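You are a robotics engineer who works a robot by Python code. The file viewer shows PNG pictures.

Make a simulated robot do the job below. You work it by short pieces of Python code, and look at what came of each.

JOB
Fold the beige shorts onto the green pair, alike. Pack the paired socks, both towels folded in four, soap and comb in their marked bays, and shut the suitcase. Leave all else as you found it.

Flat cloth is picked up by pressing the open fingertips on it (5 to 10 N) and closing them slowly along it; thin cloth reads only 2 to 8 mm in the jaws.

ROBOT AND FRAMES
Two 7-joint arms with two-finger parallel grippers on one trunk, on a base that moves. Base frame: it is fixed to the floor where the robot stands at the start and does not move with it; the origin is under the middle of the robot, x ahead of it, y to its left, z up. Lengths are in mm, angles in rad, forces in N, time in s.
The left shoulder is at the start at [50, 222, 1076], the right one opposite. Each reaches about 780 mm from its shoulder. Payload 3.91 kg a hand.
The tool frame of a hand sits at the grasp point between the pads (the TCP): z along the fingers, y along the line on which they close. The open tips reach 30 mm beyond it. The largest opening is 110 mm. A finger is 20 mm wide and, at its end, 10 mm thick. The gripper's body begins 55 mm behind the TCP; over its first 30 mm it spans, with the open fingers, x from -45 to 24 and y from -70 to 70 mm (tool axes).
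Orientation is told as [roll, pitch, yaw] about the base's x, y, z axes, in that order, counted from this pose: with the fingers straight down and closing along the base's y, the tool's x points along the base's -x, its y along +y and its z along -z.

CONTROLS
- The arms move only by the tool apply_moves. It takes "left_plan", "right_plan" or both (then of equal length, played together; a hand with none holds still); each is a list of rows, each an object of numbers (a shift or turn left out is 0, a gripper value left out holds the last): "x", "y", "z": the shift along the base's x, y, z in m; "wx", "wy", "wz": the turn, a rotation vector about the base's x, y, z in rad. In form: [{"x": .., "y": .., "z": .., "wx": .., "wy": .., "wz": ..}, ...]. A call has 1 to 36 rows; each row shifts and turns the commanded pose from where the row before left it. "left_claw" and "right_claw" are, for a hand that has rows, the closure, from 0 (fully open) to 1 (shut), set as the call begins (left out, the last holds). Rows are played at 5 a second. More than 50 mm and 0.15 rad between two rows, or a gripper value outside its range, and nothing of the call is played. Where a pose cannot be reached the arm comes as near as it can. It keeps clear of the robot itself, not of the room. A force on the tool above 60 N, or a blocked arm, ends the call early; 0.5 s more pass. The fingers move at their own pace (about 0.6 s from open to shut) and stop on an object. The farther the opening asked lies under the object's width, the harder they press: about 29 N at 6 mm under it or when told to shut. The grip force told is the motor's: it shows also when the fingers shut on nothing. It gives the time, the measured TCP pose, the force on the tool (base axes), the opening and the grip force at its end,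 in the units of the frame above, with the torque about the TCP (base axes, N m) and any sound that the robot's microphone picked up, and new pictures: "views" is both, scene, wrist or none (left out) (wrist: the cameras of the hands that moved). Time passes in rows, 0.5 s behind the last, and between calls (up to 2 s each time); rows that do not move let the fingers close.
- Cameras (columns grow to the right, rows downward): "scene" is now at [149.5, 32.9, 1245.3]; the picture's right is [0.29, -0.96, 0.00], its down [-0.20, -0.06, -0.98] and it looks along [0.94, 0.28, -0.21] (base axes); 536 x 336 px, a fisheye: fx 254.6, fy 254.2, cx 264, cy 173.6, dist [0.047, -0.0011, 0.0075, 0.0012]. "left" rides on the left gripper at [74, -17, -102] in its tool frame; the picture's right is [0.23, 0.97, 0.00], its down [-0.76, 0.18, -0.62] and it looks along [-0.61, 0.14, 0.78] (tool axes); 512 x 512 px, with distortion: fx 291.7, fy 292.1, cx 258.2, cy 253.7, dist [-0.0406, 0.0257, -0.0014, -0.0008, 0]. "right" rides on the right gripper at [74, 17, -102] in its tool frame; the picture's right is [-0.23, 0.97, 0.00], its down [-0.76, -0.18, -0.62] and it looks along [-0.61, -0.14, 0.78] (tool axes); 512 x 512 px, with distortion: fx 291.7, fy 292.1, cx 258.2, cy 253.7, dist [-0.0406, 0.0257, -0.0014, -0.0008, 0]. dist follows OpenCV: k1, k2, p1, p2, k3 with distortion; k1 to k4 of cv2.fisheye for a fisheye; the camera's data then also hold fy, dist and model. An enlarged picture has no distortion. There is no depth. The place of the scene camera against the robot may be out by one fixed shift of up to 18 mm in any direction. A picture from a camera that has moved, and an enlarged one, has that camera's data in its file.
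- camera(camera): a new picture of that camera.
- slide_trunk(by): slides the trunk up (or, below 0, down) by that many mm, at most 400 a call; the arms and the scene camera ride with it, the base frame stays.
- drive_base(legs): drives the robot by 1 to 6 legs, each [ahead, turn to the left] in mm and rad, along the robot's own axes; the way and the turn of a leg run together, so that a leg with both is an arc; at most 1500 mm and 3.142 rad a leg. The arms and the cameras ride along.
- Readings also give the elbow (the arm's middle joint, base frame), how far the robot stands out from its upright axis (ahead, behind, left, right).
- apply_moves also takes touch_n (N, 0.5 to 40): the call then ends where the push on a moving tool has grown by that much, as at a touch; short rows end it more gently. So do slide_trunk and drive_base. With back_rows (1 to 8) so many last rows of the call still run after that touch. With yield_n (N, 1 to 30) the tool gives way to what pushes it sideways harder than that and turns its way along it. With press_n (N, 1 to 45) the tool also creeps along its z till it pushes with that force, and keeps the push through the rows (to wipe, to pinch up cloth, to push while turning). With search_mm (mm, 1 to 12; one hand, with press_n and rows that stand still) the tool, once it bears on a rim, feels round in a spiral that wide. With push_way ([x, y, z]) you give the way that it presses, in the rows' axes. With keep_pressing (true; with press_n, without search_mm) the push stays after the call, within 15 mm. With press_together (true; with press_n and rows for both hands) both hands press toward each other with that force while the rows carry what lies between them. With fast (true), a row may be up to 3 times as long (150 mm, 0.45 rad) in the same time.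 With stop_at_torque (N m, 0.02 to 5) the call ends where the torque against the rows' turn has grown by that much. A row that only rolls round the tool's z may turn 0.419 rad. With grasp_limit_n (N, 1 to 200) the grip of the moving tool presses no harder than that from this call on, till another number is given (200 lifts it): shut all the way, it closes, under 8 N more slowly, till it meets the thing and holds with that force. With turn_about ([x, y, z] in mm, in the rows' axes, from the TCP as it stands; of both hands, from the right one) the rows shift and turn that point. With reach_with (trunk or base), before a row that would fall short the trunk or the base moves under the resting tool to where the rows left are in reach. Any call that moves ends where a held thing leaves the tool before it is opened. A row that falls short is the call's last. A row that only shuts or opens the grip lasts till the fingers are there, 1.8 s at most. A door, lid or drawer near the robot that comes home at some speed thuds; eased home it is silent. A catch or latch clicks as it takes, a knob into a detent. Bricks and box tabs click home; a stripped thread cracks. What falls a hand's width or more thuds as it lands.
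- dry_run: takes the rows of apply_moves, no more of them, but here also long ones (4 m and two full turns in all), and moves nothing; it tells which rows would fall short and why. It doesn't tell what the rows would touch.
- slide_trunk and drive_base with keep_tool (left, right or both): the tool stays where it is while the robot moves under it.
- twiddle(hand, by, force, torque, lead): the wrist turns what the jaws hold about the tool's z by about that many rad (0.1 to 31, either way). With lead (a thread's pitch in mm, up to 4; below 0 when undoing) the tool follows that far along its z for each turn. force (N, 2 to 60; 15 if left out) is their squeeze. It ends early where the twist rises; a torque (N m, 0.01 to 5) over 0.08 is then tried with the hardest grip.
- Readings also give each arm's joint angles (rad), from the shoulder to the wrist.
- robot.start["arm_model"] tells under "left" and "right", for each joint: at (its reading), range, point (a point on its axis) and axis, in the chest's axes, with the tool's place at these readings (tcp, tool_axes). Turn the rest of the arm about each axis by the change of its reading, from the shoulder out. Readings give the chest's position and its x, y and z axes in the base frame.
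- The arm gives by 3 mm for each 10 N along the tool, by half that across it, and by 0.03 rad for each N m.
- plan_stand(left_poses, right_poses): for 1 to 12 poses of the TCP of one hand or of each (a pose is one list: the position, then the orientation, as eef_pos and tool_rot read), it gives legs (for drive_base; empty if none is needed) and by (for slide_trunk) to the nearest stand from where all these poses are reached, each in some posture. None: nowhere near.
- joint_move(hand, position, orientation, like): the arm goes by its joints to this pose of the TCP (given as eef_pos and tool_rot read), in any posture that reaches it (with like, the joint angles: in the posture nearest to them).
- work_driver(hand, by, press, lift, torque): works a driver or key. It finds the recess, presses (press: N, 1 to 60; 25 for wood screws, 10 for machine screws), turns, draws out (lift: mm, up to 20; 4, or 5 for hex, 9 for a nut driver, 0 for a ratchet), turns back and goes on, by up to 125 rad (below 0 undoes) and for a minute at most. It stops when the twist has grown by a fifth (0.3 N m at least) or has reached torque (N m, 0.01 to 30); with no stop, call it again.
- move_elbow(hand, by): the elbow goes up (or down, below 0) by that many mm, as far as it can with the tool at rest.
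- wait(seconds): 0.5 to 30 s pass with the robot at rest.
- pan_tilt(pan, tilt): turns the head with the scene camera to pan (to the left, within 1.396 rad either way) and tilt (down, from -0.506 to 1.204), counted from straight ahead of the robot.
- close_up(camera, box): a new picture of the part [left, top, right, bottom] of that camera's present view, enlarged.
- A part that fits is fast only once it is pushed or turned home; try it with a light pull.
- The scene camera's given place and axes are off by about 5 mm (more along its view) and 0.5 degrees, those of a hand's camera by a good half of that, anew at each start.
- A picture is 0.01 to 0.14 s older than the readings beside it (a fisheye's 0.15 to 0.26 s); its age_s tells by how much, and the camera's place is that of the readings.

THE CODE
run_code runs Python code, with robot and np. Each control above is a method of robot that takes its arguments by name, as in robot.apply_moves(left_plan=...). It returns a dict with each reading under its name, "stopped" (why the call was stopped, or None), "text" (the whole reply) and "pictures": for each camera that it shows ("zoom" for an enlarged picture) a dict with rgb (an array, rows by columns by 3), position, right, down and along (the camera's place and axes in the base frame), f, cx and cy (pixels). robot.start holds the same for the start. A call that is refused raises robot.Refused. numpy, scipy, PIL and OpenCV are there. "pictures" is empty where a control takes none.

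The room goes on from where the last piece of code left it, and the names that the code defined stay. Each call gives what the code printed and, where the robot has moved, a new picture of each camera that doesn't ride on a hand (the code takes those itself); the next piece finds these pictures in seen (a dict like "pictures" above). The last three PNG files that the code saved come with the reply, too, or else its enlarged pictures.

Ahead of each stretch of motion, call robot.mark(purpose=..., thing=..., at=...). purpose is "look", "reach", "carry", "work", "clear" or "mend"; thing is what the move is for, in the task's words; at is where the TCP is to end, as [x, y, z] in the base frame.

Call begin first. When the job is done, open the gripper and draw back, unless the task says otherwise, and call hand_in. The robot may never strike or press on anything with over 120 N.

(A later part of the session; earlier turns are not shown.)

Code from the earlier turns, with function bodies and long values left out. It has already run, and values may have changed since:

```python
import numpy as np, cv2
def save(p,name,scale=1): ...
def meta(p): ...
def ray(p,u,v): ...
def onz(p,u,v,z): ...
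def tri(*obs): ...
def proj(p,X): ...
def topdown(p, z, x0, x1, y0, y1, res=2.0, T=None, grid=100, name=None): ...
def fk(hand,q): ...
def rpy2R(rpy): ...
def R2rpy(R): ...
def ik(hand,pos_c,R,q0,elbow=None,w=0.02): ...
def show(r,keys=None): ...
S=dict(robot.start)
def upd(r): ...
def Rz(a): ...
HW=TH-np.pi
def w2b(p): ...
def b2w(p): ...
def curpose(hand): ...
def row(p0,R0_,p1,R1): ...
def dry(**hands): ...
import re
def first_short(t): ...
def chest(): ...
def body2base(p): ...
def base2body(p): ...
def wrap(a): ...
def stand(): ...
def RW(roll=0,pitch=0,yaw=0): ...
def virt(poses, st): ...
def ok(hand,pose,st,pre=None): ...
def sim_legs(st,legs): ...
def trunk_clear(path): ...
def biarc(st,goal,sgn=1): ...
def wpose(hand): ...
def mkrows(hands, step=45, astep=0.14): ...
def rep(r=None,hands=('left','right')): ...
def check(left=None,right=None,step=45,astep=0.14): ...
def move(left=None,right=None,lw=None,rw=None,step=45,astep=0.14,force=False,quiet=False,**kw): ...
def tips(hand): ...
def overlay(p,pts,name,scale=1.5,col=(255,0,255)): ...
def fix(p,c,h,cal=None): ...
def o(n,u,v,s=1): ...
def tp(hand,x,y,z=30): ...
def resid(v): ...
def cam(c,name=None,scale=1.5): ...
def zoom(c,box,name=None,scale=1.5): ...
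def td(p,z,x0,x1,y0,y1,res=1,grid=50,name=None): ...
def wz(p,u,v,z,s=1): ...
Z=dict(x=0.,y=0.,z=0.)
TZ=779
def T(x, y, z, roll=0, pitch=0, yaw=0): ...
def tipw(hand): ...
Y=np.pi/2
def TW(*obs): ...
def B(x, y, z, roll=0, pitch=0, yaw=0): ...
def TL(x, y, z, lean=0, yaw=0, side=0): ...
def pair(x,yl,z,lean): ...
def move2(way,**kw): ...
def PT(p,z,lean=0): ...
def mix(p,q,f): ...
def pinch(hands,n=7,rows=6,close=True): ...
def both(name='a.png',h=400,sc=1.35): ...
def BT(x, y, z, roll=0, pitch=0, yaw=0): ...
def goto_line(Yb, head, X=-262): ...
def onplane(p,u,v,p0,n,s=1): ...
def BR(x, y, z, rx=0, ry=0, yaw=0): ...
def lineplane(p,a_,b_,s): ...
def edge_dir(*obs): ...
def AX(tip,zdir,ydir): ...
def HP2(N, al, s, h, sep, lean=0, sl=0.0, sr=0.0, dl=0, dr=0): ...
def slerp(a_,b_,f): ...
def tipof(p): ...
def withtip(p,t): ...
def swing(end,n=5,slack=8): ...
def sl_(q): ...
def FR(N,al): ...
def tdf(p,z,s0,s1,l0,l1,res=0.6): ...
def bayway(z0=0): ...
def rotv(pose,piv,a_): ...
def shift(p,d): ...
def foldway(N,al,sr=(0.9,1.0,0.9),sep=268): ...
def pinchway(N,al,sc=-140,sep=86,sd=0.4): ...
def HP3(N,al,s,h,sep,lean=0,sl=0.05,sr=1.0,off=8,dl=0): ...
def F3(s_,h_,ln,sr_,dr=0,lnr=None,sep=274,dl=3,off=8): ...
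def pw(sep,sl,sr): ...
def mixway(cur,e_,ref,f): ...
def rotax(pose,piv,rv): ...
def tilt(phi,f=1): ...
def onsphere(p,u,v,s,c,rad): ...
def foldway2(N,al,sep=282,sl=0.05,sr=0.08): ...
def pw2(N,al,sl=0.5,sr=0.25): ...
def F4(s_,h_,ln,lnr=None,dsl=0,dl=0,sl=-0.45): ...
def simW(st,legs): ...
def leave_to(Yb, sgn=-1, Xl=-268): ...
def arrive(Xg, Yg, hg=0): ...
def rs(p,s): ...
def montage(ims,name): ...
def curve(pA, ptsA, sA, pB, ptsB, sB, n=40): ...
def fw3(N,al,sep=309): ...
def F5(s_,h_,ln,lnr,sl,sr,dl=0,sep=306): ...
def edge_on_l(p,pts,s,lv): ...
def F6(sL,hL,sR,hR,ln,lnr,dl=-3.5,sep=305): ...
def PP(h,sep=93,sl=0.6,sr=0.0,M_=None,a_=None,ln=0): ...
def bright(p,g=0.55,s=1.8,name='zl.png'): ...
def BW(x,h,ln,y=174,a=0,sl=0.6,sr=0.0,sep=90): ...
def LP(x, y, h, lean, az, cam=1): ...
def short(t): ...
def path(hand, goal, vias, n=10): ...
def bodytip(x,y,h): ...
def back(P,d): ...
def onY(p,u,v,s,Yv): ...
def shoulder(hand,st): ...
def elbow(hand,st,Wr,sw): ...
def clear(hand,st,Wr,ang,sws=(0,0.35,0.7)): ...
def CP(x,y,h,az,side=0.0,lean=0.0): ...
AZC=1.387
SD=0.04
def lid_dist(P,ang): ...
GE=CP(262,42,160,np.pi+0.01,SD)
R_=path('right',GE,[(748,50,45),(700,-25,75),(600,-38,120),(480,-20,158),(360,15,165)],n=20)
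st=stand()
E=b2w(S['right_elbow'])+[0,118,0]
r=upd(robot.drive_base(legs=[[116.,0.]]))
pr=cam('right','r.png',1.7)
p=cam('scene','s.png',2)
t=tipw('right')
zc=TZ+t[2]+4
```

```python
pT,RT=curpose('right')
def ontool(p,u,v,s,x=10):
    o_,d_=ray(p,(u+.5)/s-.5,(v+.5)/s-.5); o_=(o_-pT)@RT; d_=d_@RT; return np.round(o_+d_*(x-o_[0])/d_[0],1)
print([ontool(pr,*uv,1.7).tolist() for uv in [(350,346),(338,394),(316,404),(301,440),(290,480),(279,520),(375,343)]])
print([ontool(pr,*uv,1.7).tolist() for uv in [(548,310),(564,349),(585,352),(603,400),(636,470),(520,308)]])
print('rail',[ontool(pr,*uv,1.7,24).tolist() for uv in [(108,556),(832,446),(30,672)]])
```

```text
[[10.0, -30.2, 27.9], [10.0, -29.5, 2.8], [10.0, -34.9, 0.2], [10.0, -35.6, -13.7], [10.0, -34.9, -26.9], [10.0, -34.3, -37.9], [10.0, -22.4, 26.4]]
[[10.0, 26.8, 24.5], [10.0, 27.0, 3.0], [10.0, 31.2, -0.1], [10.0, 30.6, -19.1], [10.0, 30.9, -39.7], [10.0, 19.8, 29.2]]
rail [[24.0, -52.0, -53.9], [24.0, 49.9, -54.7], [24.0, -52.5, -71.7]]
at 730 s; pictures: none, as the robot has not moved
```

```python
AQ=np.pi+0.13
r=move(right=[CP(257,162,110,np.pi+0.08,0.02),CP(256,163,58,AQ,0.01)],step=[30,20])
print(tipw('right'), 'elbow clear',lid_dist(b2w(S['right_elbow'])[None],0.206)-60)
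pr=cam('right','r.png',1.7)
```

```text
> right joints allow a turn about the tool's z of: [3.491, -2.443]
right W [256.2 163.6 867.3] rpy [ 0.01  0.   -3.01] F [-0.6 -0.6  4.6] w 39.4 g 13.7 elb [ 523.   62. 1089.] q [ 1.68 -0.19 -1.75  1.08  1.77 -1.45 -0.43]
stand [ 383.829 -278.846    1.594 1060.6  ]
[256.3 163.2  58.3] elbow clear [70.2901883]
at 731 s; pictures: scene, r.png
```

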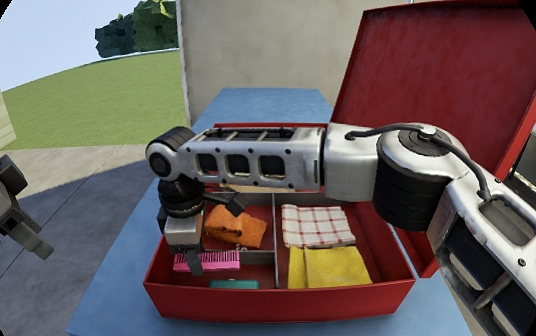

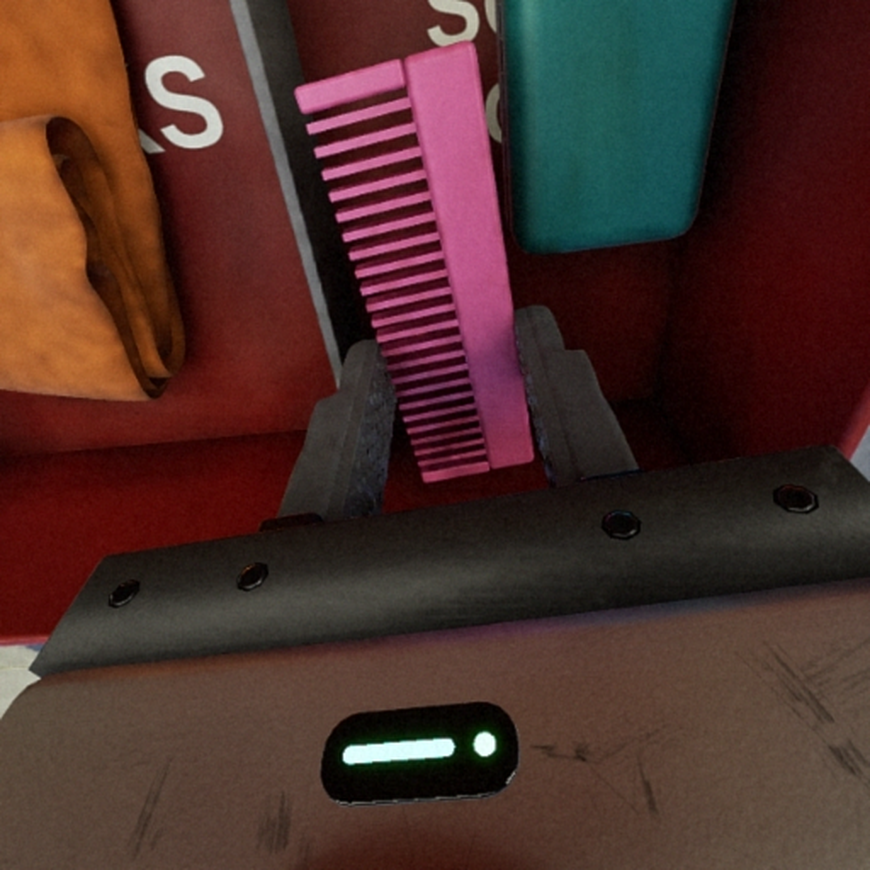

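```python
t=tipw('right'); zc=TZ+t[2]+3
sp=np.array([wz(pr,*uv,zc,1.7) for uv in [(475,42),(533,462)]]); te=np.array([wz(pr,*uv,zc,1.7) for uv in [(295,92),(423,481)]])
so=np.array([wz(pr,*uv,806,1.7) for uv in [(498,5),(511,220)]]); dv=np.array([wz(pr,*uv,831,1.7) for uv in [(245,0),(341,365)]])
print('spine',sp,'teeth',te,'soap side',so,'divider',dv,'front wall',wz(pr,651,396,788,1.7),wz(pr,305,430,788,1.7))
g1=np.interp(282,sp[::-1,0],sp[::-1,1])-so[1,1]; g2=dv[1,1]-(t[1]+1.7+34.5); print('gaps',g1,g2)
```

```text
spine [[329.1 154.  840.3]
 [212.2 140.9 840.3]] teeth [[324.6 192.9 840.3]
 [207.4 179.9 840.3]] soap side [[335.6 145.6 806. ]
 [283.5 143.3 806. ]] divider [[340.8 201.1 831. ]
 [252.  200.8 831. ]] front wall [197.6  80.5 788. ] [195.5 237.3 788. ]
gaps 5.42189905902481 1.400000000000034
at 731 s; pictures: none, as the robot has not moved
```

```python
r=move(right=[CP(256,161,44,AQ,0.015),CP(256,161,20,AQ,0.025),CP(256,161,7,AQ,0.03)],step=[7,6,3],touch_n=6)
print(tipw('right'))
pr=cam('right','r.png',1.5)
```

```text
STOPPED: stopped in row 13 (right hand): the force on the tool changed by as much as was asked; the commanded pose now lies on the row's line, as far along as the tool got
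  > right joints allow a turn about the tool's z of: [3.491, -2.443]
  > stopped in row 13 (right hand): the force on the tool changed by as much as was asked; the commanded pose now lies on the row's line, as far along as the tool got
right W [255.3 161.4 820.4] rpy [ 0.02  0.   -3.01] F [-2.1 -0.6 -0.3] w 39.4 g 13.6 elb [ 519.   62. 1060.] q [ 1.58 -0.2  -1.79  1.05  1.71 -1.4  -0.44]
stand [ 383.829 -278.846    1.594 1060.5  ]
[255.4 160.8  11.4]
at 734 s; pictures: scene, r.png
```

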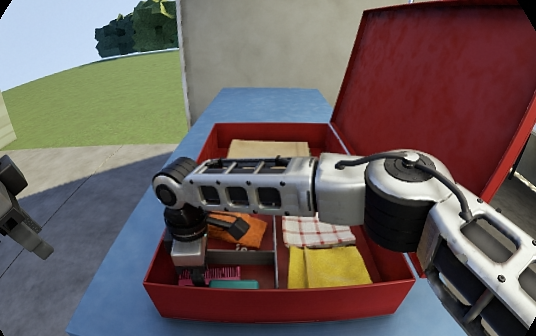

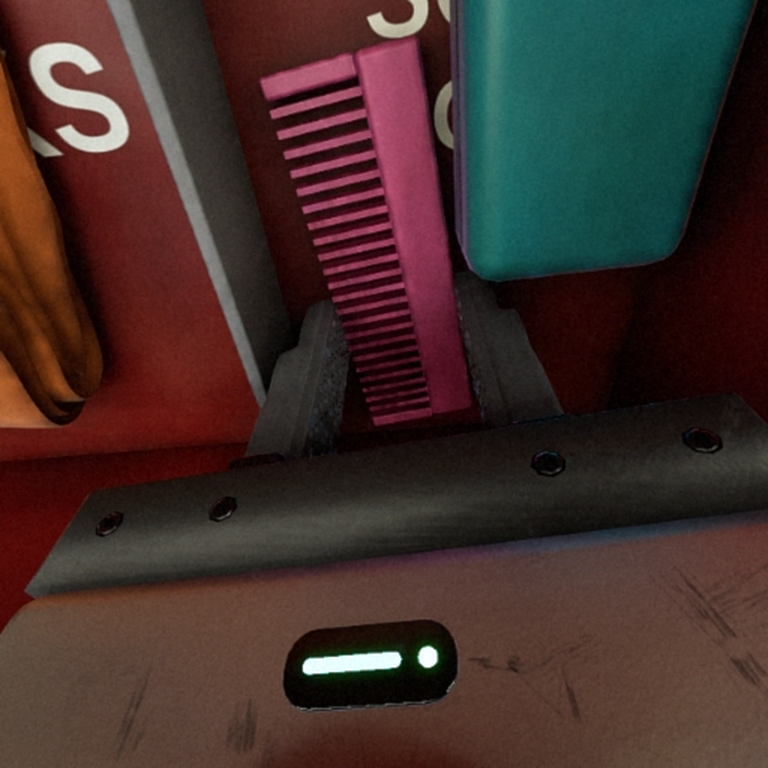

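```python
robot.mark(purpose='clear',thing='comb',at=w2b([262,150,TZ+195]).tolist())
r=upd(robot.apply_moves(right_plan=[Z],right_claw=1-44.5/110)); rep(r,('right',))
r=move(right=[CP(256,160.5,24,AQ,0.02),CP(256,160.5,66,AQ,0.01),CP(262,150,165,np.pi+0.05,0)],step=[7,21,35])
pr=cam('right','r.png',1.7); p=cam('scene','s.png',2)
```

```text
> right joints allow a turn about the tool's z of: [3.491, -2.443]
right W [255.9 161.4 820.7] rpy [ 0.02  0.   -3.01] F [-1.6 -0.6 -0.8] w 44.3 g 0.0 elb [ 520.   62. 1060.] q [ 1.58 -0.2  -1.79  1.06  1.71 -1.4  -0.44]
stand [ 383.809 -278.944    1.594 1060.5  ]
  > right joints allow a turn about the tool's z of: [3.491, -2.618]
right W [262.4 150.7 974.1] rpy [ 0.01 -0.   -3.1 ] F [-0.1 -0.2 -2.7] w 44.3 g 0.1 elb [ 534.   55. 1140.] q [ 1.85 -0.15 -1.59  1.11  1.85 -1.64 -0.32]
stand [ 383.771 -278.63     1.594 1060.8  ]
at 737 s; pictures: scene, r.png, s.png
```

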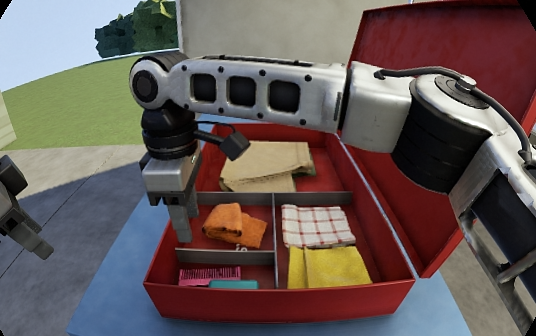

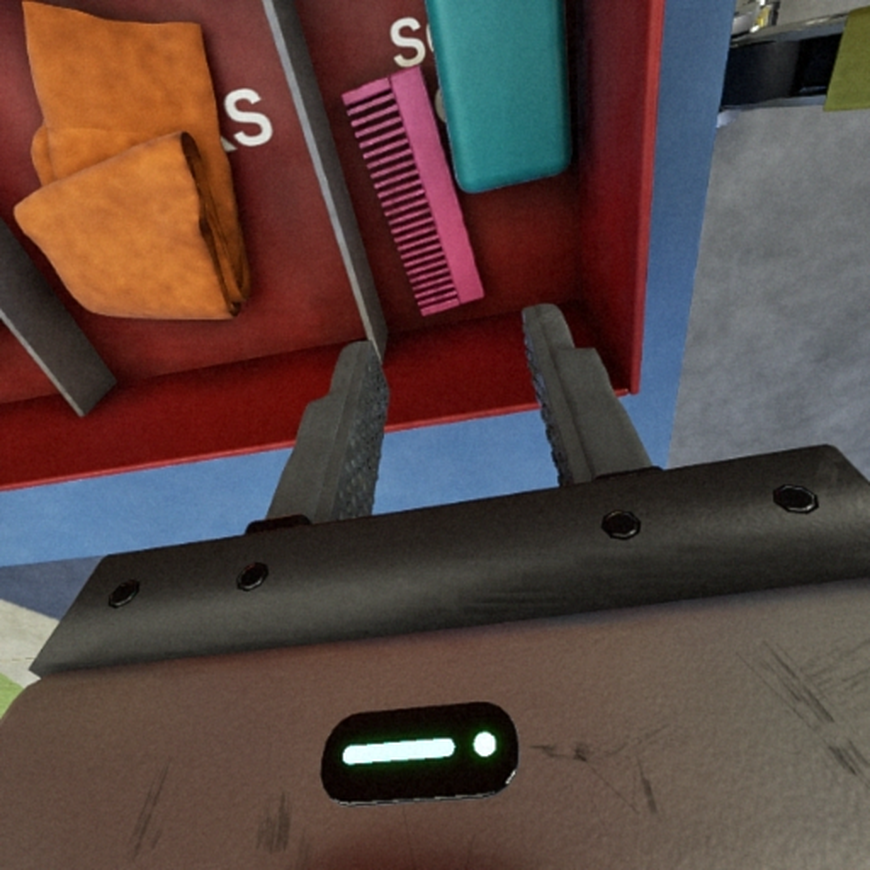

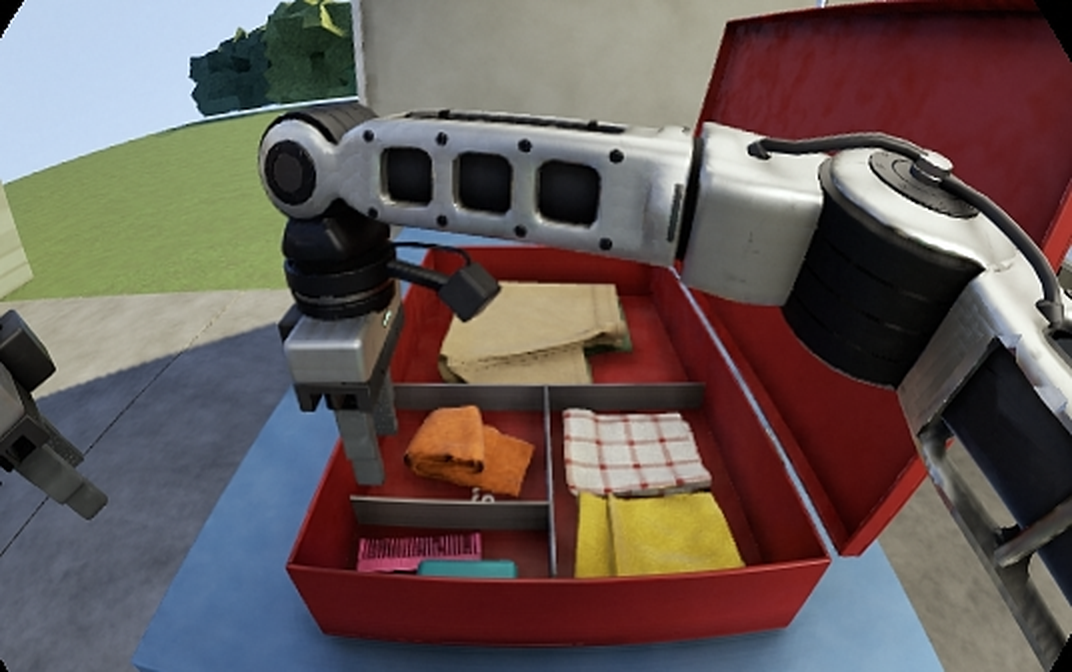

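```python
zt_=zoom('scene',[270,190,385,300],'z.png',1.8)
zb_=zoom('right',[400,0,512,112],'z2.png',1.2)
```

```text
at 737 s; pictures: z.png, z2.png
```

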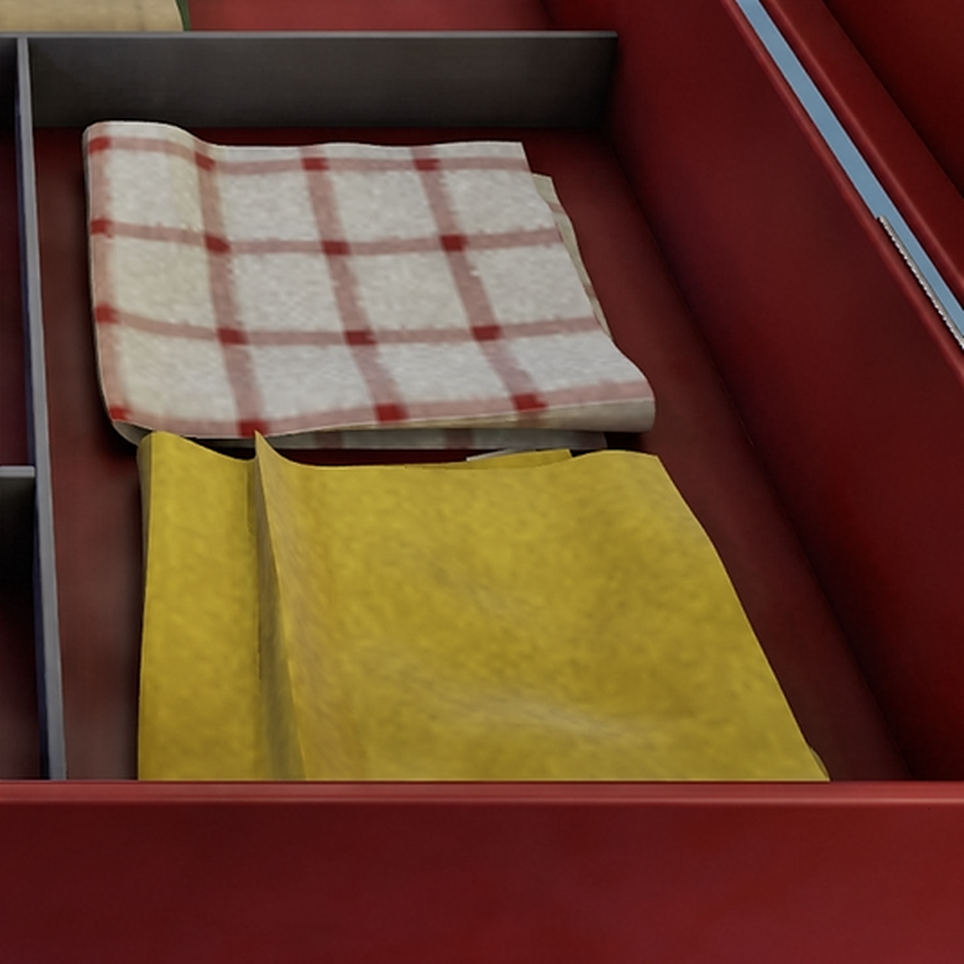

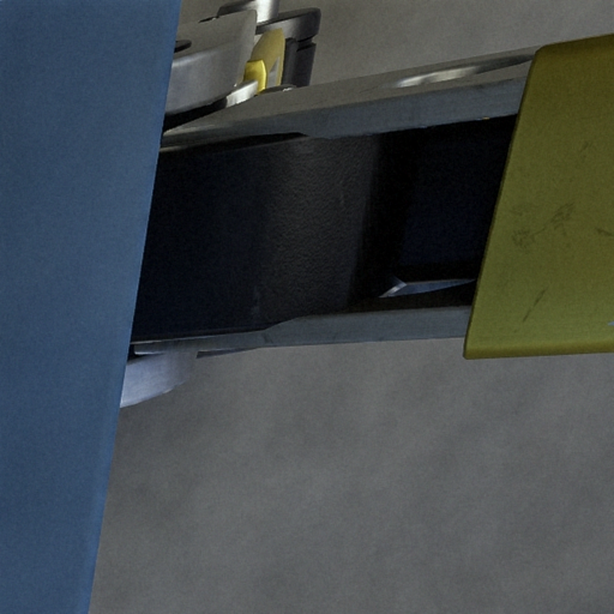

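```python
HG=np.array([616.,0,890.]); LA=0.206
def LID(ang,r_=449,m_=11,y_=372,t_=0.45,o_=0.0,hg=None):
    # TCP pose on the handle for a lid leaning by ang (+ back, -pi/2 shut); fingers along +Y, tilted by t_ toward the hinge; camera outward
    hg=HG if hg is None else hg
    e=np.array([np.sin(ang),0,np.cos(ang)]); n=np.array([np.cos(ang),0,-np.sin(ang)]); ey=np.array([0,1.,0])
    z=np.cos(t_)*ey-np.sin(t_)*e; x=np.cos(t_)*e+np.sin(t_)*ey; z=np.cos(o_)*z+np.sin(o_)*n
    Rw=np.stack([x,np.cross(z,x),z],1)
    return (hg+r_*e+m_*n+y_*ey,Rz(HW)@Rw)
arc=[LID(a_) for a_ in np.linspace(LA,-Y,10)]
pre=back(arc[0],110)
for st in [(571,-290,1.07,1170),(571,-330,1.07,1170),(540,-330,0.9,1190),(620,-280,1.35,1170),(640,-275,1.57,1170),(384,-290,0.72,1240),(480,-330,0.8,1220)]:
    Sh=shoulder('left',st); D=[int(np.linalg.norm(P_[0]-(Rz(-HW)@P_[1])[:,2]*190-Sh)) for P_ in arc]
    mid=slerp(virt([wpose('left')],stand())[0],virt([pre],st)[0],0.5) if False else None
    print(st,D,short(dry(left=virt([pre]+arc,st))))
```

```text
(571, -290, 1.07, 1170) [533, 482, 437, 404, 386, 386, 405, 439, 484, 536] left hand would fall short: row 1, 2, 3, 11 (row 1: the arm would meet the other arm; short by 205.0 mm and 1.257 rad; another posture of the arm reac
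(571, -330, 1.07, 1170) [560, 511, 469, 438, 422, 422, 439, 471, 513, 562] left hand would fall short: row 1, 10, 11 (row 1: the arm would meet the other arm; short by 182.0 mm and 1.065 rad; another posture of the arm reache
(540, -330, 0.9, 1190) [535, 483, 438, 405, 389, 392, 414, 451, 499, 553] left hand would fall short: row 11 (row 11: joint 1, 7 at its end (1 is at the shoulder); short by 83.0 mm and 0.192 rad; another posture of the arm r
(620, -280, 1.35, 1170) [554, 507, 468, 440, 427, 430, 449, 482, 524, 573] left hand would fall short: row 1, 2, 3, 4, 5, 9, 11 (row 1: the arm would meet the other arm; short by 293.0 mm and 1.676 rad; another posture of the
(640, -275, 1.57, 1170) [582, 538, 502, 477, 466, 469, 487, 518, 558, 604] left hand would fall short: row 1, 2, 3, 4, 5, 6, 7, 8, 9, 10, 11 (row 1: the arm would meet the other arm; short by 353.0 mm and 1.885 rad; the last 
(384, -290, 0.72, 1240) [569, 494, 422, 359, 312, 294, 309, 352, 414, 485] left hand would fall short: row 11 (row 11: joint 2, 3 at its end (1 is at the shoulder); short by 5.0 mm and 0.017 rad; another posture of the arm re
(480, -330, 0.8, 1220) [543, 482, 427, 385, 361, 360, 383, 424, 478, 539] left hand would fall short: row 10, 11 (row 10: joint 2, 7 at its end (1 is at the shoulder); short by 8.0 mm and 0.017 rad; another posture of the ar
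at 737 s; pictures: scene
```

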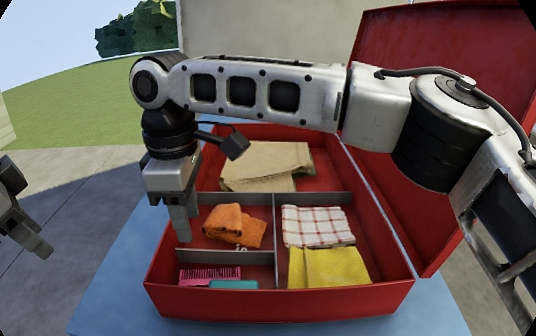

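```python
robot.mark(purpose='clear',thing='comb',at=w2b([680,-170,TZ+195]).tolist())
r=upd(robot.drive_base(legs=[[-170.,0.]])); st=stand()
bt=bodytip(285,-300,150); Rr=Rz(HW)@Rz(st[2])@Rz(-HW)@TL(0,0,0,0.1,1.2,0)[1]
gr=(np.array([bt[0],bt[1],TZ+bt[2]])-(Rz(-HW)@Rr)[:,2]*30,Rr)
R_=path('right',gr,[(470,-70,160)],n=11)
r=move(right=R_,step=48)
pr=cam('right','r.png',1.7); p=cam('scene','s.png',2)
```

```text
> right joints allow a turn about the tool's z of: [3.142, -2.618]
right W [ 681.  -159.2  958.5] rpy [-0.1  -0.03  2.8 ] F [-1.7 -1.9 -1.9] w 44.3 g 0.1 elb [ 903. -348. 1076.] q [ 1.94  1.49 -1.55  2.42  1.8  -1.74 -0.26]
stand [ 387.652 -449.279    1.594 1060.4  ]
at 742 s; pictures: scene, r.png, s.png
```

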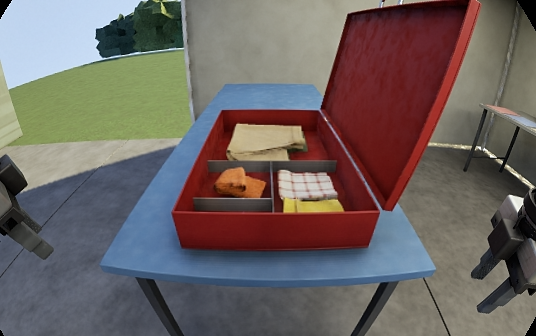

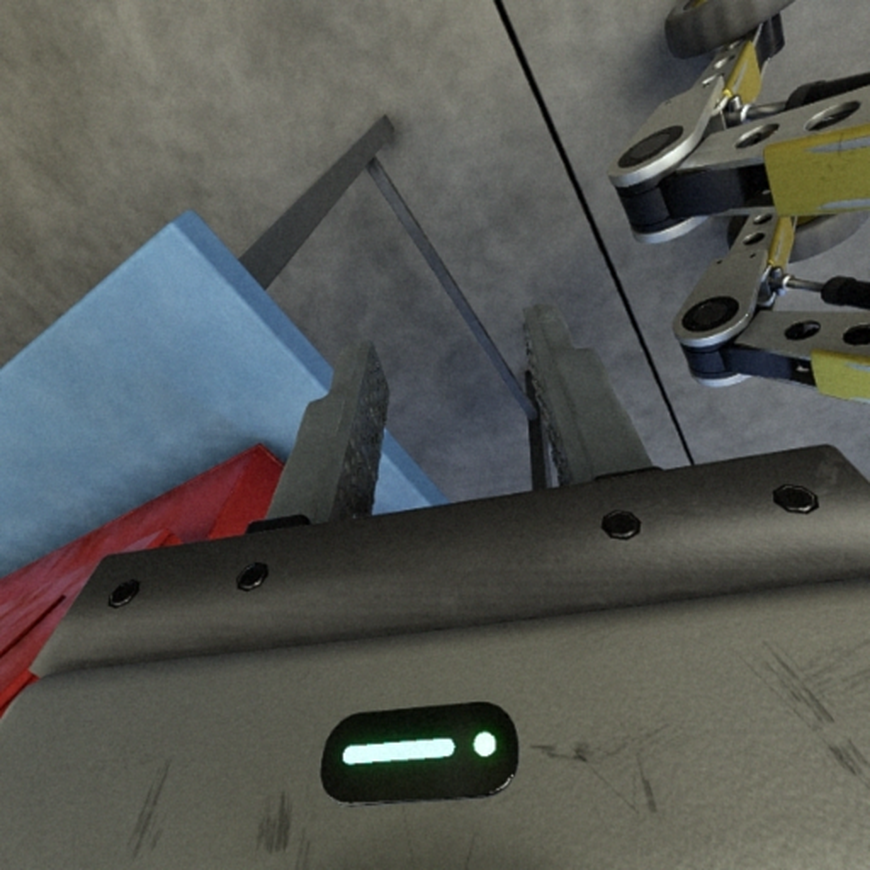

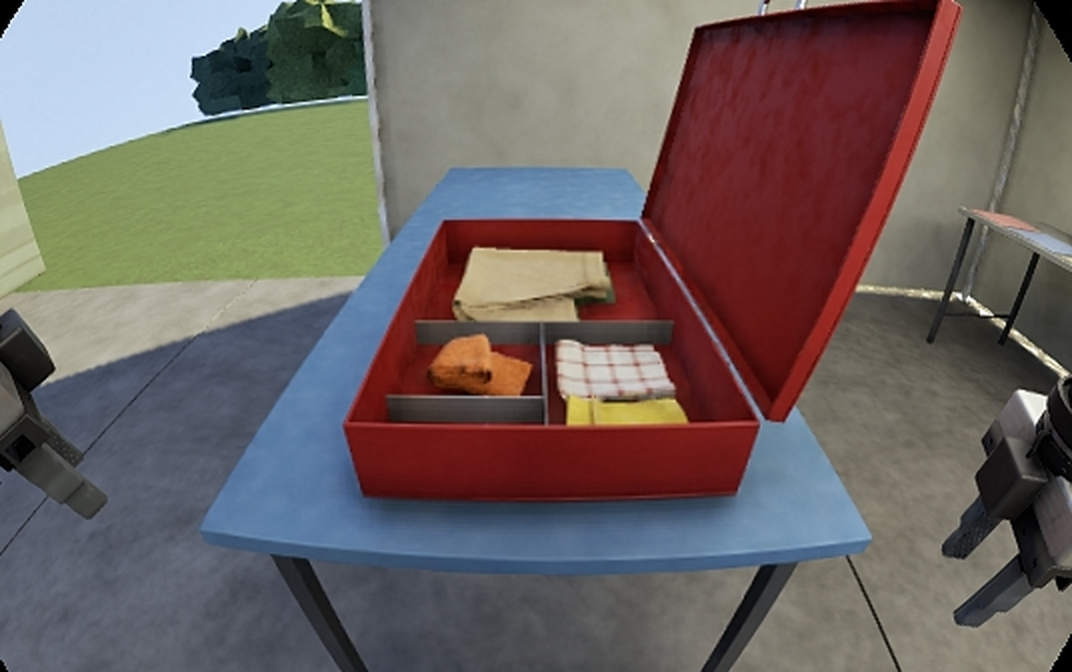

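```python
print('knees',[wz(pr,*uv,430,1.7).tolist() for uv in [(612,178),(676,330)]],'leg foot',wz(pr,390,118,0,1.7))
def short2(t): return 'OK' if 'every row is in reach' in t else t[27:190].replace('\n',' ')
for st in [(571,-260,1.07,1170),(540,-280,1.0,1170),(571,-240,1.25,1170),(600,-220,1.4,1150),(500,-260,1.0,1200),(540,-260,1.07,1120),(520,-240,1.2,1170)]:
    for t_ in (0.45,0.35):
        arc=[LID(a_,t_=t_) for a_ in np.linspace(LA,-Y,12)]; pre=back(arc[0],100)
        Sh=shoulder('left',st); D=[int(np.linalg.norm(P_[0]-(Rz(-HW)@P_[1])[:,2]*190-Sh)) for P_ in arc]
        print(st,t_,D[0],min(D),D[-1],short2(dry(left=virt([pre]+arc,st))))
```

```text
knees [[537.7, -237.8, 430.0], [308.8, -242.9, 430.0]] leg foot [704.6  46.    0. ]
(571, -260, 1.07, 1170) 0.45 515 359 518  row 13 (row 13: joint 1, 2, 7 at its end (1 is at the shoulder); short by 49.0 mm and 0.122 rad; another posture of the arm reaches the last pose; with reach_with
(571, -260, 1.07, 1170) 0.35 500 344 503  row 13 (row 13: joint 2, 7 at its end (1 is at the shoulder); short by 45.0 mm and 0.105 rad; another posture of the arm reaches the last pose; with reach_with th
(540, -280, 1.0, 1170) 0.45 533 359 511  row 13 (row 13: joint 2, 7 at its end (1 is at the shoulder); short by 47.0 mm and 0.105 rad; another posture of the arm reaches the last pose; with reach_with th
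(540, -280, 1.0, 1170) 0.35 519 345 496  row 13 (row 13: joint 2, 7 at its end (1 is at the shoulder); short by 45.0 mm and 0.105 rad; another posture of the arm reaches the last pose; with reach_with th
(571, -240, 1.25, 1170) 0.45 539 362 511  row 13 (row 13: joint 1, 3, 7 at its end (1 is at the shoulder); short by 62.0 mm and 0.14 rad; another posture of the arm reaches the last pose; with reach_with 
(571, -240, 1.25, 1170) 0.35 524 348 497 OK
(600, -220, 1.4, 1150) 0.45 545 382 516  row 11, 12, 13 (row 11: joint 3, 7 at its end (1 is at the shoulder); short by 31.0 mm and 0.07 rad; another posture of the arm reaches the last pose; with reach_
(600, -220, 1.4, 1150) 0.35 530 368 501  row 11, 12, 13 (row 11: joint 3, 7 at its end (1 is at the shoulder); short by 23.0 mm and 0.052 rad; another posture of the arm reaches the last pose; with reach
(500, -260, 1.0, 1200) 0.45 537 320 494  row 13 (row 13: joint 2, 7 at its end (1 is at the shoulder); short by 74.0 mm and 0.175 rad; another posture of the arm reaches the last pose; with reach_with th
(500, -260, 1.0, 1200) 0.35 524 308 480 OK
(540, -260, 1.07, 1120) 0.45 559 367 474 OK
(540, -260, 1.07, 1120) 0.35 544 352 459 OK
(520, -240, 1.2, 1170) 0.45 564 341 481  row 13 (row 13: joint 1, 2, 7 at its end (1 is at the shoulder); short by 32.0 mm and 0.07 rad; another posture of the arm reaches the last pose; with reach_with 
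(520, -240, 1.2, 1170) 0.35 550 328 467 OK
at 742 s; pictures: scene
```

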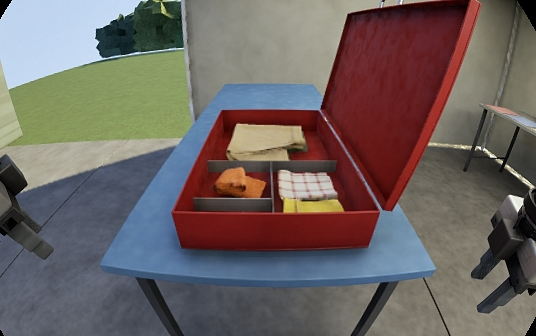

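```python
def tochest(P,st):
    pb=(np.array(P[0],float)-[st[0],st[1],st[3]])@Rz(st[2]); return pb,Rz(-st[2])@Rz(-HW)@P[1]
def solve(P,st,sw,q0):
    Wr=P[0]-(Rz(-HW)@P[1])[:,2]*190; E=elbow('left',st,Wr,sw)
    if E is None: return None,None,None
    Ec=(E-[st[0],st[1],st[3]])@Rz(st[2]); pc,Rc=tochest(P,st)
    q,err,pts=ik('left',pc,Rc,np.array(q0,float),Ec,w=0.05)
    return q,err,pts[3]@Rz(st[2]).T+[st[0],st[1],st[3]]
np.set_printoptions(suppress=True,linewidth=170)
st=(550,-255,1.1,1160)
arc=[LID(a_,t_=0.42) for a_ in np.linspace(LA,-Y,7)]
for nm,q00 in [('q6<0',[2.0,0.3,-1.0,1.0,1.2,-1.0,-2.3]),('q6>0',[2.0,0.3,-1.0,1.0,-1.9,1.0,0.8])]:
  for sw in (-0.8,-0.3,0.2):
    q=q00; print(nm,sw)
    for a_,P_ in zip(np.linspace(LA,-Y,7),arc):
        q,err,E=solve(P_,st,sw,q); Wr=P_[0]-(Rz(-HW)@P_[1])[:,2]*190
        f_=np.linspace(0,1,12)[:,None]
        print('  ',round(a_,2),np.round(q,2),round(err,1),np.round(E),int((lid_dist(E*(1-f_)+Wr*f_,a_)-np.linspace(58,42,12)).min()))
```

```text
q6<0 -0.8
   0.21 [ 1.67 -0.05 -0.67  1.01 -0.12 -1.78 -2.57] 0.0 [ 533.  139. 1205.] 1
   -0.09 [ 1.58  0.38 -0.62  1.53  0.21 -1.91 -2.39] 0.0 [ 413.  185. 1180.] 14
   -0.39 [ 1.41  0.88 -0.48  1.85  0.64 -1.75 -2.11] 0.0 [ 265.  167. 1145.] 37
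   -0.68 [ 0.52  1.21  0.29  2.    0.93 -1.35 -1.99] 0.0 [ 155.   77. 1083.] 52
   -0.98 [-0.28  0.99  0.95  1.94  1.18 -0.94 -2.15] 0.0 [ 131.  -20. 1013.] 54
   -1.27 [-0.38  0.74  0.93  1.7   1.64 -0.69 -2.61] 0.0 [155. -72. 962.] 33
   -1.57 [ 0.01  0.42  1.06  1.3   1.68 -1.03 -3.  ] 1.8 [259. -37. 895.] -32
q6<0 -0.3
   0.21 [ 1.85  0.1  -1.11  1.01  0.36 -1.75 -2.32] 0.0 [ 494.  148. 1251.] 21
   -0.09 [ 1.88  0.6  -1.12  1.53  0.66 -1.76 -2.06] 0.0 [ 347.  175. 1245.] 39
   -0.39 [ 1.98  1.14 -1.28  1.85  0.94 -1.46 -1.83] 0.0 [ 200.  124. 1222.] 57
   -0.68 [ 1.44  1.65 -0.92  2.    1.1  -0.98 -1.75] 0.0 [ 107.   21. 1173.] 64
   -0.98 [ 2.06  1.98 -1.77  1.94  1.31 -0.54 -1.96] 0.0 [  85.  -59. 1109.] 65
   -1.27 [ 2.31  2.17 -2.21  1.7  -0.94  0.33  0.27] 0.0 [ 100.  -90. 1046.] 65
   -1.57 [ 2.69  2.36 -2.57  1.28 -0.36  0.6  -0.36] 0.1 [147. -76. 970.] 34
q6<0 0.2
   0.21 [ 2.08  0.15 -1.58  1.01  0.83 -1.62 -2.12] 0.0 [ 471.  132. 1306.] 37
   -0.09 [ 2.29  0.65 -1.74  1.53  1.03 -1.5  -1.83] 0.0 [ 314.  133. 1322.] 56
   -0.39 [ 2.81  1.03 -2.35  1.86  1.18 -1.11 -1.62] 0.0 [ 183.   62. 1311.] 64
   -0.68 [ 0.51  2.02 -0.29  2.    1.19 -0.59 -1.5 ] 0.0 [ 114.  -27. 1279.] 64
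   -0.98 [ 1.06  2.03 -1.15  1.94  1.23 -0.13 -1.58] 0.0 [  86.  -71. 1223.] 65
   -1.27 [ 1.64  1.98 -1.96  1.7   0.7   0.27 -1.09] 0.0 [  79.  -73. 1145.] 66
   -1.57 [-0.71  1.13  0.27  1.28  0.68  0.66 -1.01] 0.0 [ 103.  -46. 1054.] 61
q6>0 -0.8
   0.21 [ 1.82  0.07 -1.03  1.   -2.86  1.77  0.78] 0.1 [ 500.  148. 1242.] 18
   -0.09 [ 1.61  0.42 -0.68  1.53 -2.86  1.9   0.8 ] 0.0 [ 403.  186. 1187.] 18
   -0.39 [ 1.41  0.88 -0.48  1.85 -2.5   1.75  1.03] 0.0 [ 265.  167. 1145.] 37
   -0.68 [ 0.52  1.21  0.29  2.   -2.21  1.35  1.15] 0.0 [ 155.   77. 1083.] 52
   -0.98 [-0.28  0.99  0.95  1.94 -1.96  0.94  0.99] 0.0 [ 131.  -20. 1013.] 54
   -1.27 [-0.38  0.74  0.93  1.7  -1.5   0.69  0.53] 0.0 [155. -72. 962.] 33
   -1.57 [-0.28  0.62  0.76  1.28 -0.88  0.73 -0.07] 0.0 [188. -71. 930.] 10
q6>0 -0.3
   0.21 [ 1.85  0.1  -1.11  1.   -2.78  1.75  0.82] 0.0 [ 494.  148. 1251.] 21
   -0.09 [ 1.88  0.6  -1.12  1.53 -2.48  1.76  1.08] 0.0 [ 347.  175. 1245.] 39
   -0.39 [ 1.98  1.14 -1.28  1.85 -2.2   1.46  1.32] 0.0 [ 200.  124. 1222.] 57
   -0.68 [ 1.44  1.65 -0.92  2.   -2.04  0.98  1.39] 0.0 [ 107.   21. 1173.] 64
   -0.98 [ 2.06  1.98 -1.77  1.94 -1.83  0.54  1.19] 0.0 [  85.  -59. 1109.] 65
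   -1.27 [ 2.31  2.17 -2.21  1.7  -0.94  0.33  0.27] 0.0 [ 100.  -90. 1046.] 65
   -1.57 [ 2.69  2.36 -2.57  1.28 -0.36  0.6  -0.36] 0.1 [147. -76. 970.] 34
q6>0 0.2
   0.21 [ 2.08  0.15 -1.58  1.01 -2.32  1.62  1.02] 0.0 [ 471.  132. 1306.] 37
   -0.09 [ 2.29  0.65 -1.74  1.53 -2.11  1.5   1.31] 0.0 [ 314.  133. 1322.] 56
   -0.39 [ 2.81  1.03 -2.35  1.85 -1.96  1.11  1.52] 0.0 [ 183.   62. 1311.] 64
   -0.68 [ 0.51  2.02 -0.29  2.   -1.95  0.59  1.64] 0.0 [ 114.  -27. 1279.] 64
   -0.98 [ 1.06  2.03 -1.15  1.94 -1.91  0.13  1.56] 0.0 [  86.  -71. 1223.] 65
   -1.27 [ 1.64  1.98 -1.96  1.7  -2.44 -0.27  2.05] 0.0 [  79.  -73. 1145.] 66
   -1.57 [-0.71  1.13  0.28  1.28 -2.47 -0.66  2.14] 0.0 [ 103.  -46. 1054.] 61
at 742 s; pictures: none, as the robot has not moved
```

```python
import time
t0=time.time(); res={}
for hd in (0.9,1.1,1.3):
  for z_ in (1080,1120,1160):
    row_=[]
    for Xs in (340,380,420,460):
        Yb=-245; Xb=Xs-50*np.cos(hd)+222*np.sin(hd); st=(Xb,Yb,hd,z_)
        arc=[LID(a_,t_=0.38) for a_ in np.linspace(LA,-Y-0.03,14)]; pre=back(arc[0],100)
        t=dry(left=virt([pre]+arc,st)); m_=re.search(r'short: row ([\d, ]+) \(',t)
        row_.append('OK' if 'every row is in reach' in t else m_.group(1).replace(' ',''))
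    print(hd,z_,row_)
print(time.time()-t0)
```

```text
0.9 1080 ['15', '15', '15', 'OK']
0.9 1120 ['15', '15', '15', '15']
0.9 1160 ['14,15', '14,15', '14,15', '14,15']
1.1 1080 ['OK', 'OK', 'OK', 'OK']
1.1 1120 ['OK', '15', 'OK', '15']
1.1 1160 ['15', '15', '15', '14,15']
1.3 1080 ['1,2', '14,15', '14,15', '14,15']
1.3 1120 ['OK', '14,15', '14,15', '14,15']
1.3 1160 ['OK', '13,14,15', '13,14,15', '13,14,15']
43.07080674171448
at 742 s; pictures: scene
```

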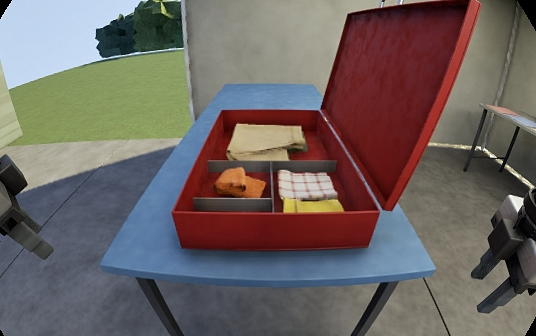

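```python
def box_dist(P):
    return np.sqrt(np.maximum(0,np.maximum(195-P[:,0],P[:,0]-614))**2+np.maximum(0,np.maximum(76-P[:,1],P[:,1]-758))**2+np.maximum(0,P[:,2]-890)**2)
def table_dist(P):
    return np.sqrt(np.maximum(0,np.maximum(5-P[:,0],P[:,0]-770))**2+np.maximum(0,0-P[:,1])**2+np.maximum(0,P[:,2]-780)**2)
def armclear(E,Wr,a_):
    f_=np.linspace(0,1,14)[:,None]; P=E*(1-f_)+Wr*f_; rad=np.linspace(62,42,14)
    return [int((d_-rad).min()) for d_ in (lid_dist(P,a_),box_dist(P),table_dist(P))]
for st in [(595,-250,1.1,1090),(560,-280,1.1,1140)]:
  print(st,shoulder('left',st))
  arc=[LID(a_,t_=0.40) for a_ in np.linspace(LA,-Y,9)]
  for sw in (-0.7,-0.35,0.0):
    q=[2.0,0.3,-1.0,1.0,1.2,-1.0,-2.3]; print(sw)
    for a_,P_ in zip(np.linspace(LA,-Y,9),arc):
        q,err,E=solve(P_,st,sw,q); Wr=P_[0]-(Rz(-HW)@P_[1])[:,2]*190
        print('  ',round(a_,2),np.round(q,2),round(err,1),np.round(E),armclear(E,Wr,a_))
```

```text
(595, -250, 1.1, 1090) [ 419.83177214 -104.74129304 1090.        ]
-0.7
   0.21 [ 1.84  0.04 -0.72  0.99  0.03 -1.82 -2.63] 0.0 [ 548.  147. 1184.] [-8, 232, 342]
   -0.02 [ 1.83  0.38 -0.72  1.34  0.31 -1.9  -2.48] 0.0 [ 455.  179. 1176.] [2, 223, 333]
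   -0.24 [ 1.83  0.76 -0.76  1.58  0.66 -1.82 -2.25] 0.0 [ 343.  175. 1161.] [20, 209, 319]
   -0.46 [ 1.78  1.17 -0.8   1.74  0.97 -1.58 -2.08] 0.0 [ 238.  128. 1130.] [37, 178, 288]
   -0.68 [ 2.97  1.59 -2.17  1.83  1.23 -1.19 -2.  ] 0.0 [ 160.   42. 1099.] [50, 152, 257]
   -0.9 [ 2.58  1.88 -1.83  1.83  1.35 -1.01 -2.12] 0.0 [ 146.   -4. 1025.] [48, 102, 183]
   -1.13 [ 2.55  2.11 -1.91  1.75  1.57 -0.81 -2.33] 0.0 [152. -48. 972.] [40, 84, 136]
   -1.35 [ 2.62  2.28 -2.07  1.58  1.9  -0.7  -2.66] 0.0 [171. -71. 928.] [20, 42, 102]
   -1.57 [ 2.76  2.42 -2.23  1.35  2.21 -0.75 -3.  ] 0.0 [202. -70. 889.] [0, -3, 54]
-0.35
   0.21 [ 1.97  0.15 -1.04  0.99  0.38 -1.78 -2.46] 0.0 [ 518.  148. 1214.] [4, 261, 371]
   -0.02 [ 2.01  0.51 -1.08  1.34  0.64 -1.8  -2.27] 0.0 [ 413.  167. 1213.] [19, 261, 371]
   -0.24 [ 2.13  0.89 -1.24  1.58  0.93 -1.64 -2.08] 0.0 [ 300.  144. 1203.] [36, 250, 360]
   -0.46 [ 2.5   1.25 -1.71  1.74  1.17 -1.34 -1.95] 0.0 [ 205.   82. 1178.] [49, 225, 335]
   -0.68 [ 0.8   1.74 -0.15  1.83  1.35 -1.01 -1.94] 0.0 [ 149.   11. 1137.] [55, 197, 295]
   -0.9 [ 1.69  1.9  -1.2   1.83  1.53 -0.73 -2.07] 0.0 [ 128.  -44. 1088.] [57, 178, 248]
   -1.13 [ 2.02  2.05 -1.68  1.75  1.84 -0.54 -2.39] 0.0 [ 128.  -77. 1036.] [49, 140, 205]
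   -1.35 [ 2.26  2.17 -2.04  1.58  2.33 -0.49 -2.89] 0.0 [141. -88. 986.] [37, 81, 156]
   -1.57 [ 2.75  2.41 -2.24  1.35  2.22 -0.74 -3.  ] 0.2 [201. -71. 890.] [0, -3, 55]
0.0
   0.21 [ 2.12  0.21 -1.38  0.99  0.71 -1.7  -2.32] 0.0 [ 496.  137. 1248.] [17, 295, 405]
   -0.02 [ 2.25  0.57 -1.48  1.34  0.94 -1.64 -2.12] 0.0 [ 383.  141. 1255.] [33, 303, 413]
   -0.24 [ 2.52  0.9  -1.8   1.58  1.17 -1.42 -1.95] 0.0 [ 276.  102. 1250.] [47, 297, 407]
   -0.46 [ 2.97  1.18 -2.3   1.74  1.3  -1.17 -1.89] 0.1 [ 196.   49. 1214.] [54, 262, 371]
   -0.68 [ 0.63  2.01 -0.21  1.83  1.52 -0.73 -1.89] 0.0 [ 152.  -32. 1200.] [60, 269, 359]
   -0.9 [ 1.09  2.05 -0.86  1.83  1.77 -0.45 -2.11] 0.0 [ 131.  -73. 1158.] [61, 242, 323]
   -1.13 [ 1.45  2.06 -1.4   1.75  2.38 -0.3  -2.74] 0.0 [ 122.  -90. 1108.] [61, 183, 274]
   -1.35 [ 2.15  2.14 -2.01  1.59  2.49 -0.44 -3.  ] 0.1 [ 135.  -90. 1004.] [41, 90, 170]
   -1.57 [ 2.75  2.41 -2.24  1.35  2.23 -0.74 -3.  ] 0.4 [200. -71. 891.] [0, -2, 56]
(560, -280, 1.1, 1140) [ 384.83177214 -134.74129304 1140.        ]
-0.7
   0.21 [ 1.77 -0.01 -0.75  0.88  0.   -1.68 -2.55] 0.0 [ 530.  116. 1212.] [1, 259, 369]
   -0.02 [ 1.71  0.33 -0.74  1.31  0.24 -1.8  -2.42] 0.0 [ 437.  154. 1193.] [9, 241, 351]
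   -0.24 [ 1.65  0.7  -0.71  1.59  0.53 -1.75 -2.22] 0.0 [ 330.  157. 1173.] [26, 221, 331]
   -0.46 [ 1.47  1.07 -0.6   1.78  0.79 -1.54 -2.05] 0.0 [ 227.  119. 1141.] [41, 188, 298]
   -0.68 [ 0.69  1.31  0.08  1.87  0.98 -1.24 -1.99] 0.0 [ 157.   52. 1094.] [50, 147, 252]
   -0.9 [-0.21  1.19  0.87  1.86  1.16 -0.94 -2.07] 0.0 [ 130.  -14. 1043.] [52, 126, 200]
   -1.13 [-0.4   0.98  0.95  1.74  1.43 -0.7  -2.31] 0.0 [134. -61. 996.] [46, 109, 162]
   -1.35 [-0.38  0.83  0.84  1.54  1.88 -0.59 -2.75] 0.0 [153. -83. 959.] [29, 65, 133]
   -1.57 [-0.01  0.54  0.95  1.24  1.8  -0.92 -3.  ] 0.8 [241. -52. 892.] [-23, -26, 55]
-0.35
   0.21 [ 1.88  0.08 -1.08  0.88  0.33 -1.66 -2.4 ] 0.0 [ 506.  119. 1240.] [13, 288, 398]
   -0.02 [ 1.89  0.46 -1.09  1.31  0.55 -1.71 -2.21] 0.0 [ 398.  148. 1234.] [26, 281, 391]
   -0.24 [ 1.92  0.84 -1.15  1.59  0.79 -1.59 -2.02] 0.0 [ 286.  135. 1220.] [41, 268, 378]
   -0.46 [ 2.01  1.23 -1.32  1.78  0.99 -1.32 -1.88] 0.0 [ 189.   83. 1195.] [53, 242, 352]
   -0.68 [ 2.97  1.56 -2.4   1.87  1.11 -1.   -1.84] 0.0 [ 127.   16. 1153.] [59, 215, 310]
   -0.9 [ 2.11  1.83 -1.71  1.86  1.26 -0.67 -1.93] 0.0 [ 102.  -45. 1108.] [61, 202, 269]
   -1.13 [ 2.28  2.02 -2.02  1.74  1.63 -0.43 -2.29] 0.0 [ 103.  -81. 1060.] [61, 160, 229]
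   -1.35 [ 2.49  2.16 -2.33  1.54  2.33 -0.39 -3.  ] 0.0 [ 119.  -91. 1011.] [49, 97, 175]
   -1.57 [ 2.97  2.51 -2.33  1.28  2.01 -0.74 -3.  ] 4.0 [205. -73. 910.] [-1, -2, 70]
0.0
   0.21 [ 2.02  0.13 -1.41  0.88  0.66 -1.59 -2.27] 0.0 [ 489.  111. 1272.] [24, 320, 430]
   -0.02 [ 2.11  0.52 -1.48  1.31  0.84 -1.57 -2.05] 0.0 [ 372.  128. 1280.] [39, 327, 437]
   -0.24 [ 2.3   0.88 -1.69  1.59  1.02 -1.39 -1.86] 0.0 [ 262.  102. 1274.] [52, 322, 432]
   -0.46 [ 2.74  1.17 -2.23  1.78  1.15 -1.08 -1.74] 0.0 [ 175.   43. 1256.] [59, 305, 413]
   -0.68 [ 2.97  1.56 -2.4   1.87  1.11 -1.   -1.84] 0.2 [ 128.   16. 1153.] [59, 216, 311]
   -0.9 [ 1.15  1.9  -1.    1.86  1.34 -0.4  -1.78] 0.0 [  98.  -65. 1183.] [61, 260, 345]
   -1.13 [ 1.64  1.94 -1.66  1.74 -1.03  0.17  0.58] 0.0 [  91.  -86. 1132.] [62, 197, 293]
   -1.35 [ 2.09  1.99 -2.25  1.54  0.15  0.3  -0.6 ] 0.0 [  98.  -85. 1076.] [63, 110, 193]
   -1.57 [-0.58  1.08  0.34  1.22  0.39  0.58 -0.78] 0.0 [ 122.  -65. 1018.] [47, 56, 79]
at 742 s; pictures: none, as the robot has not moved
```

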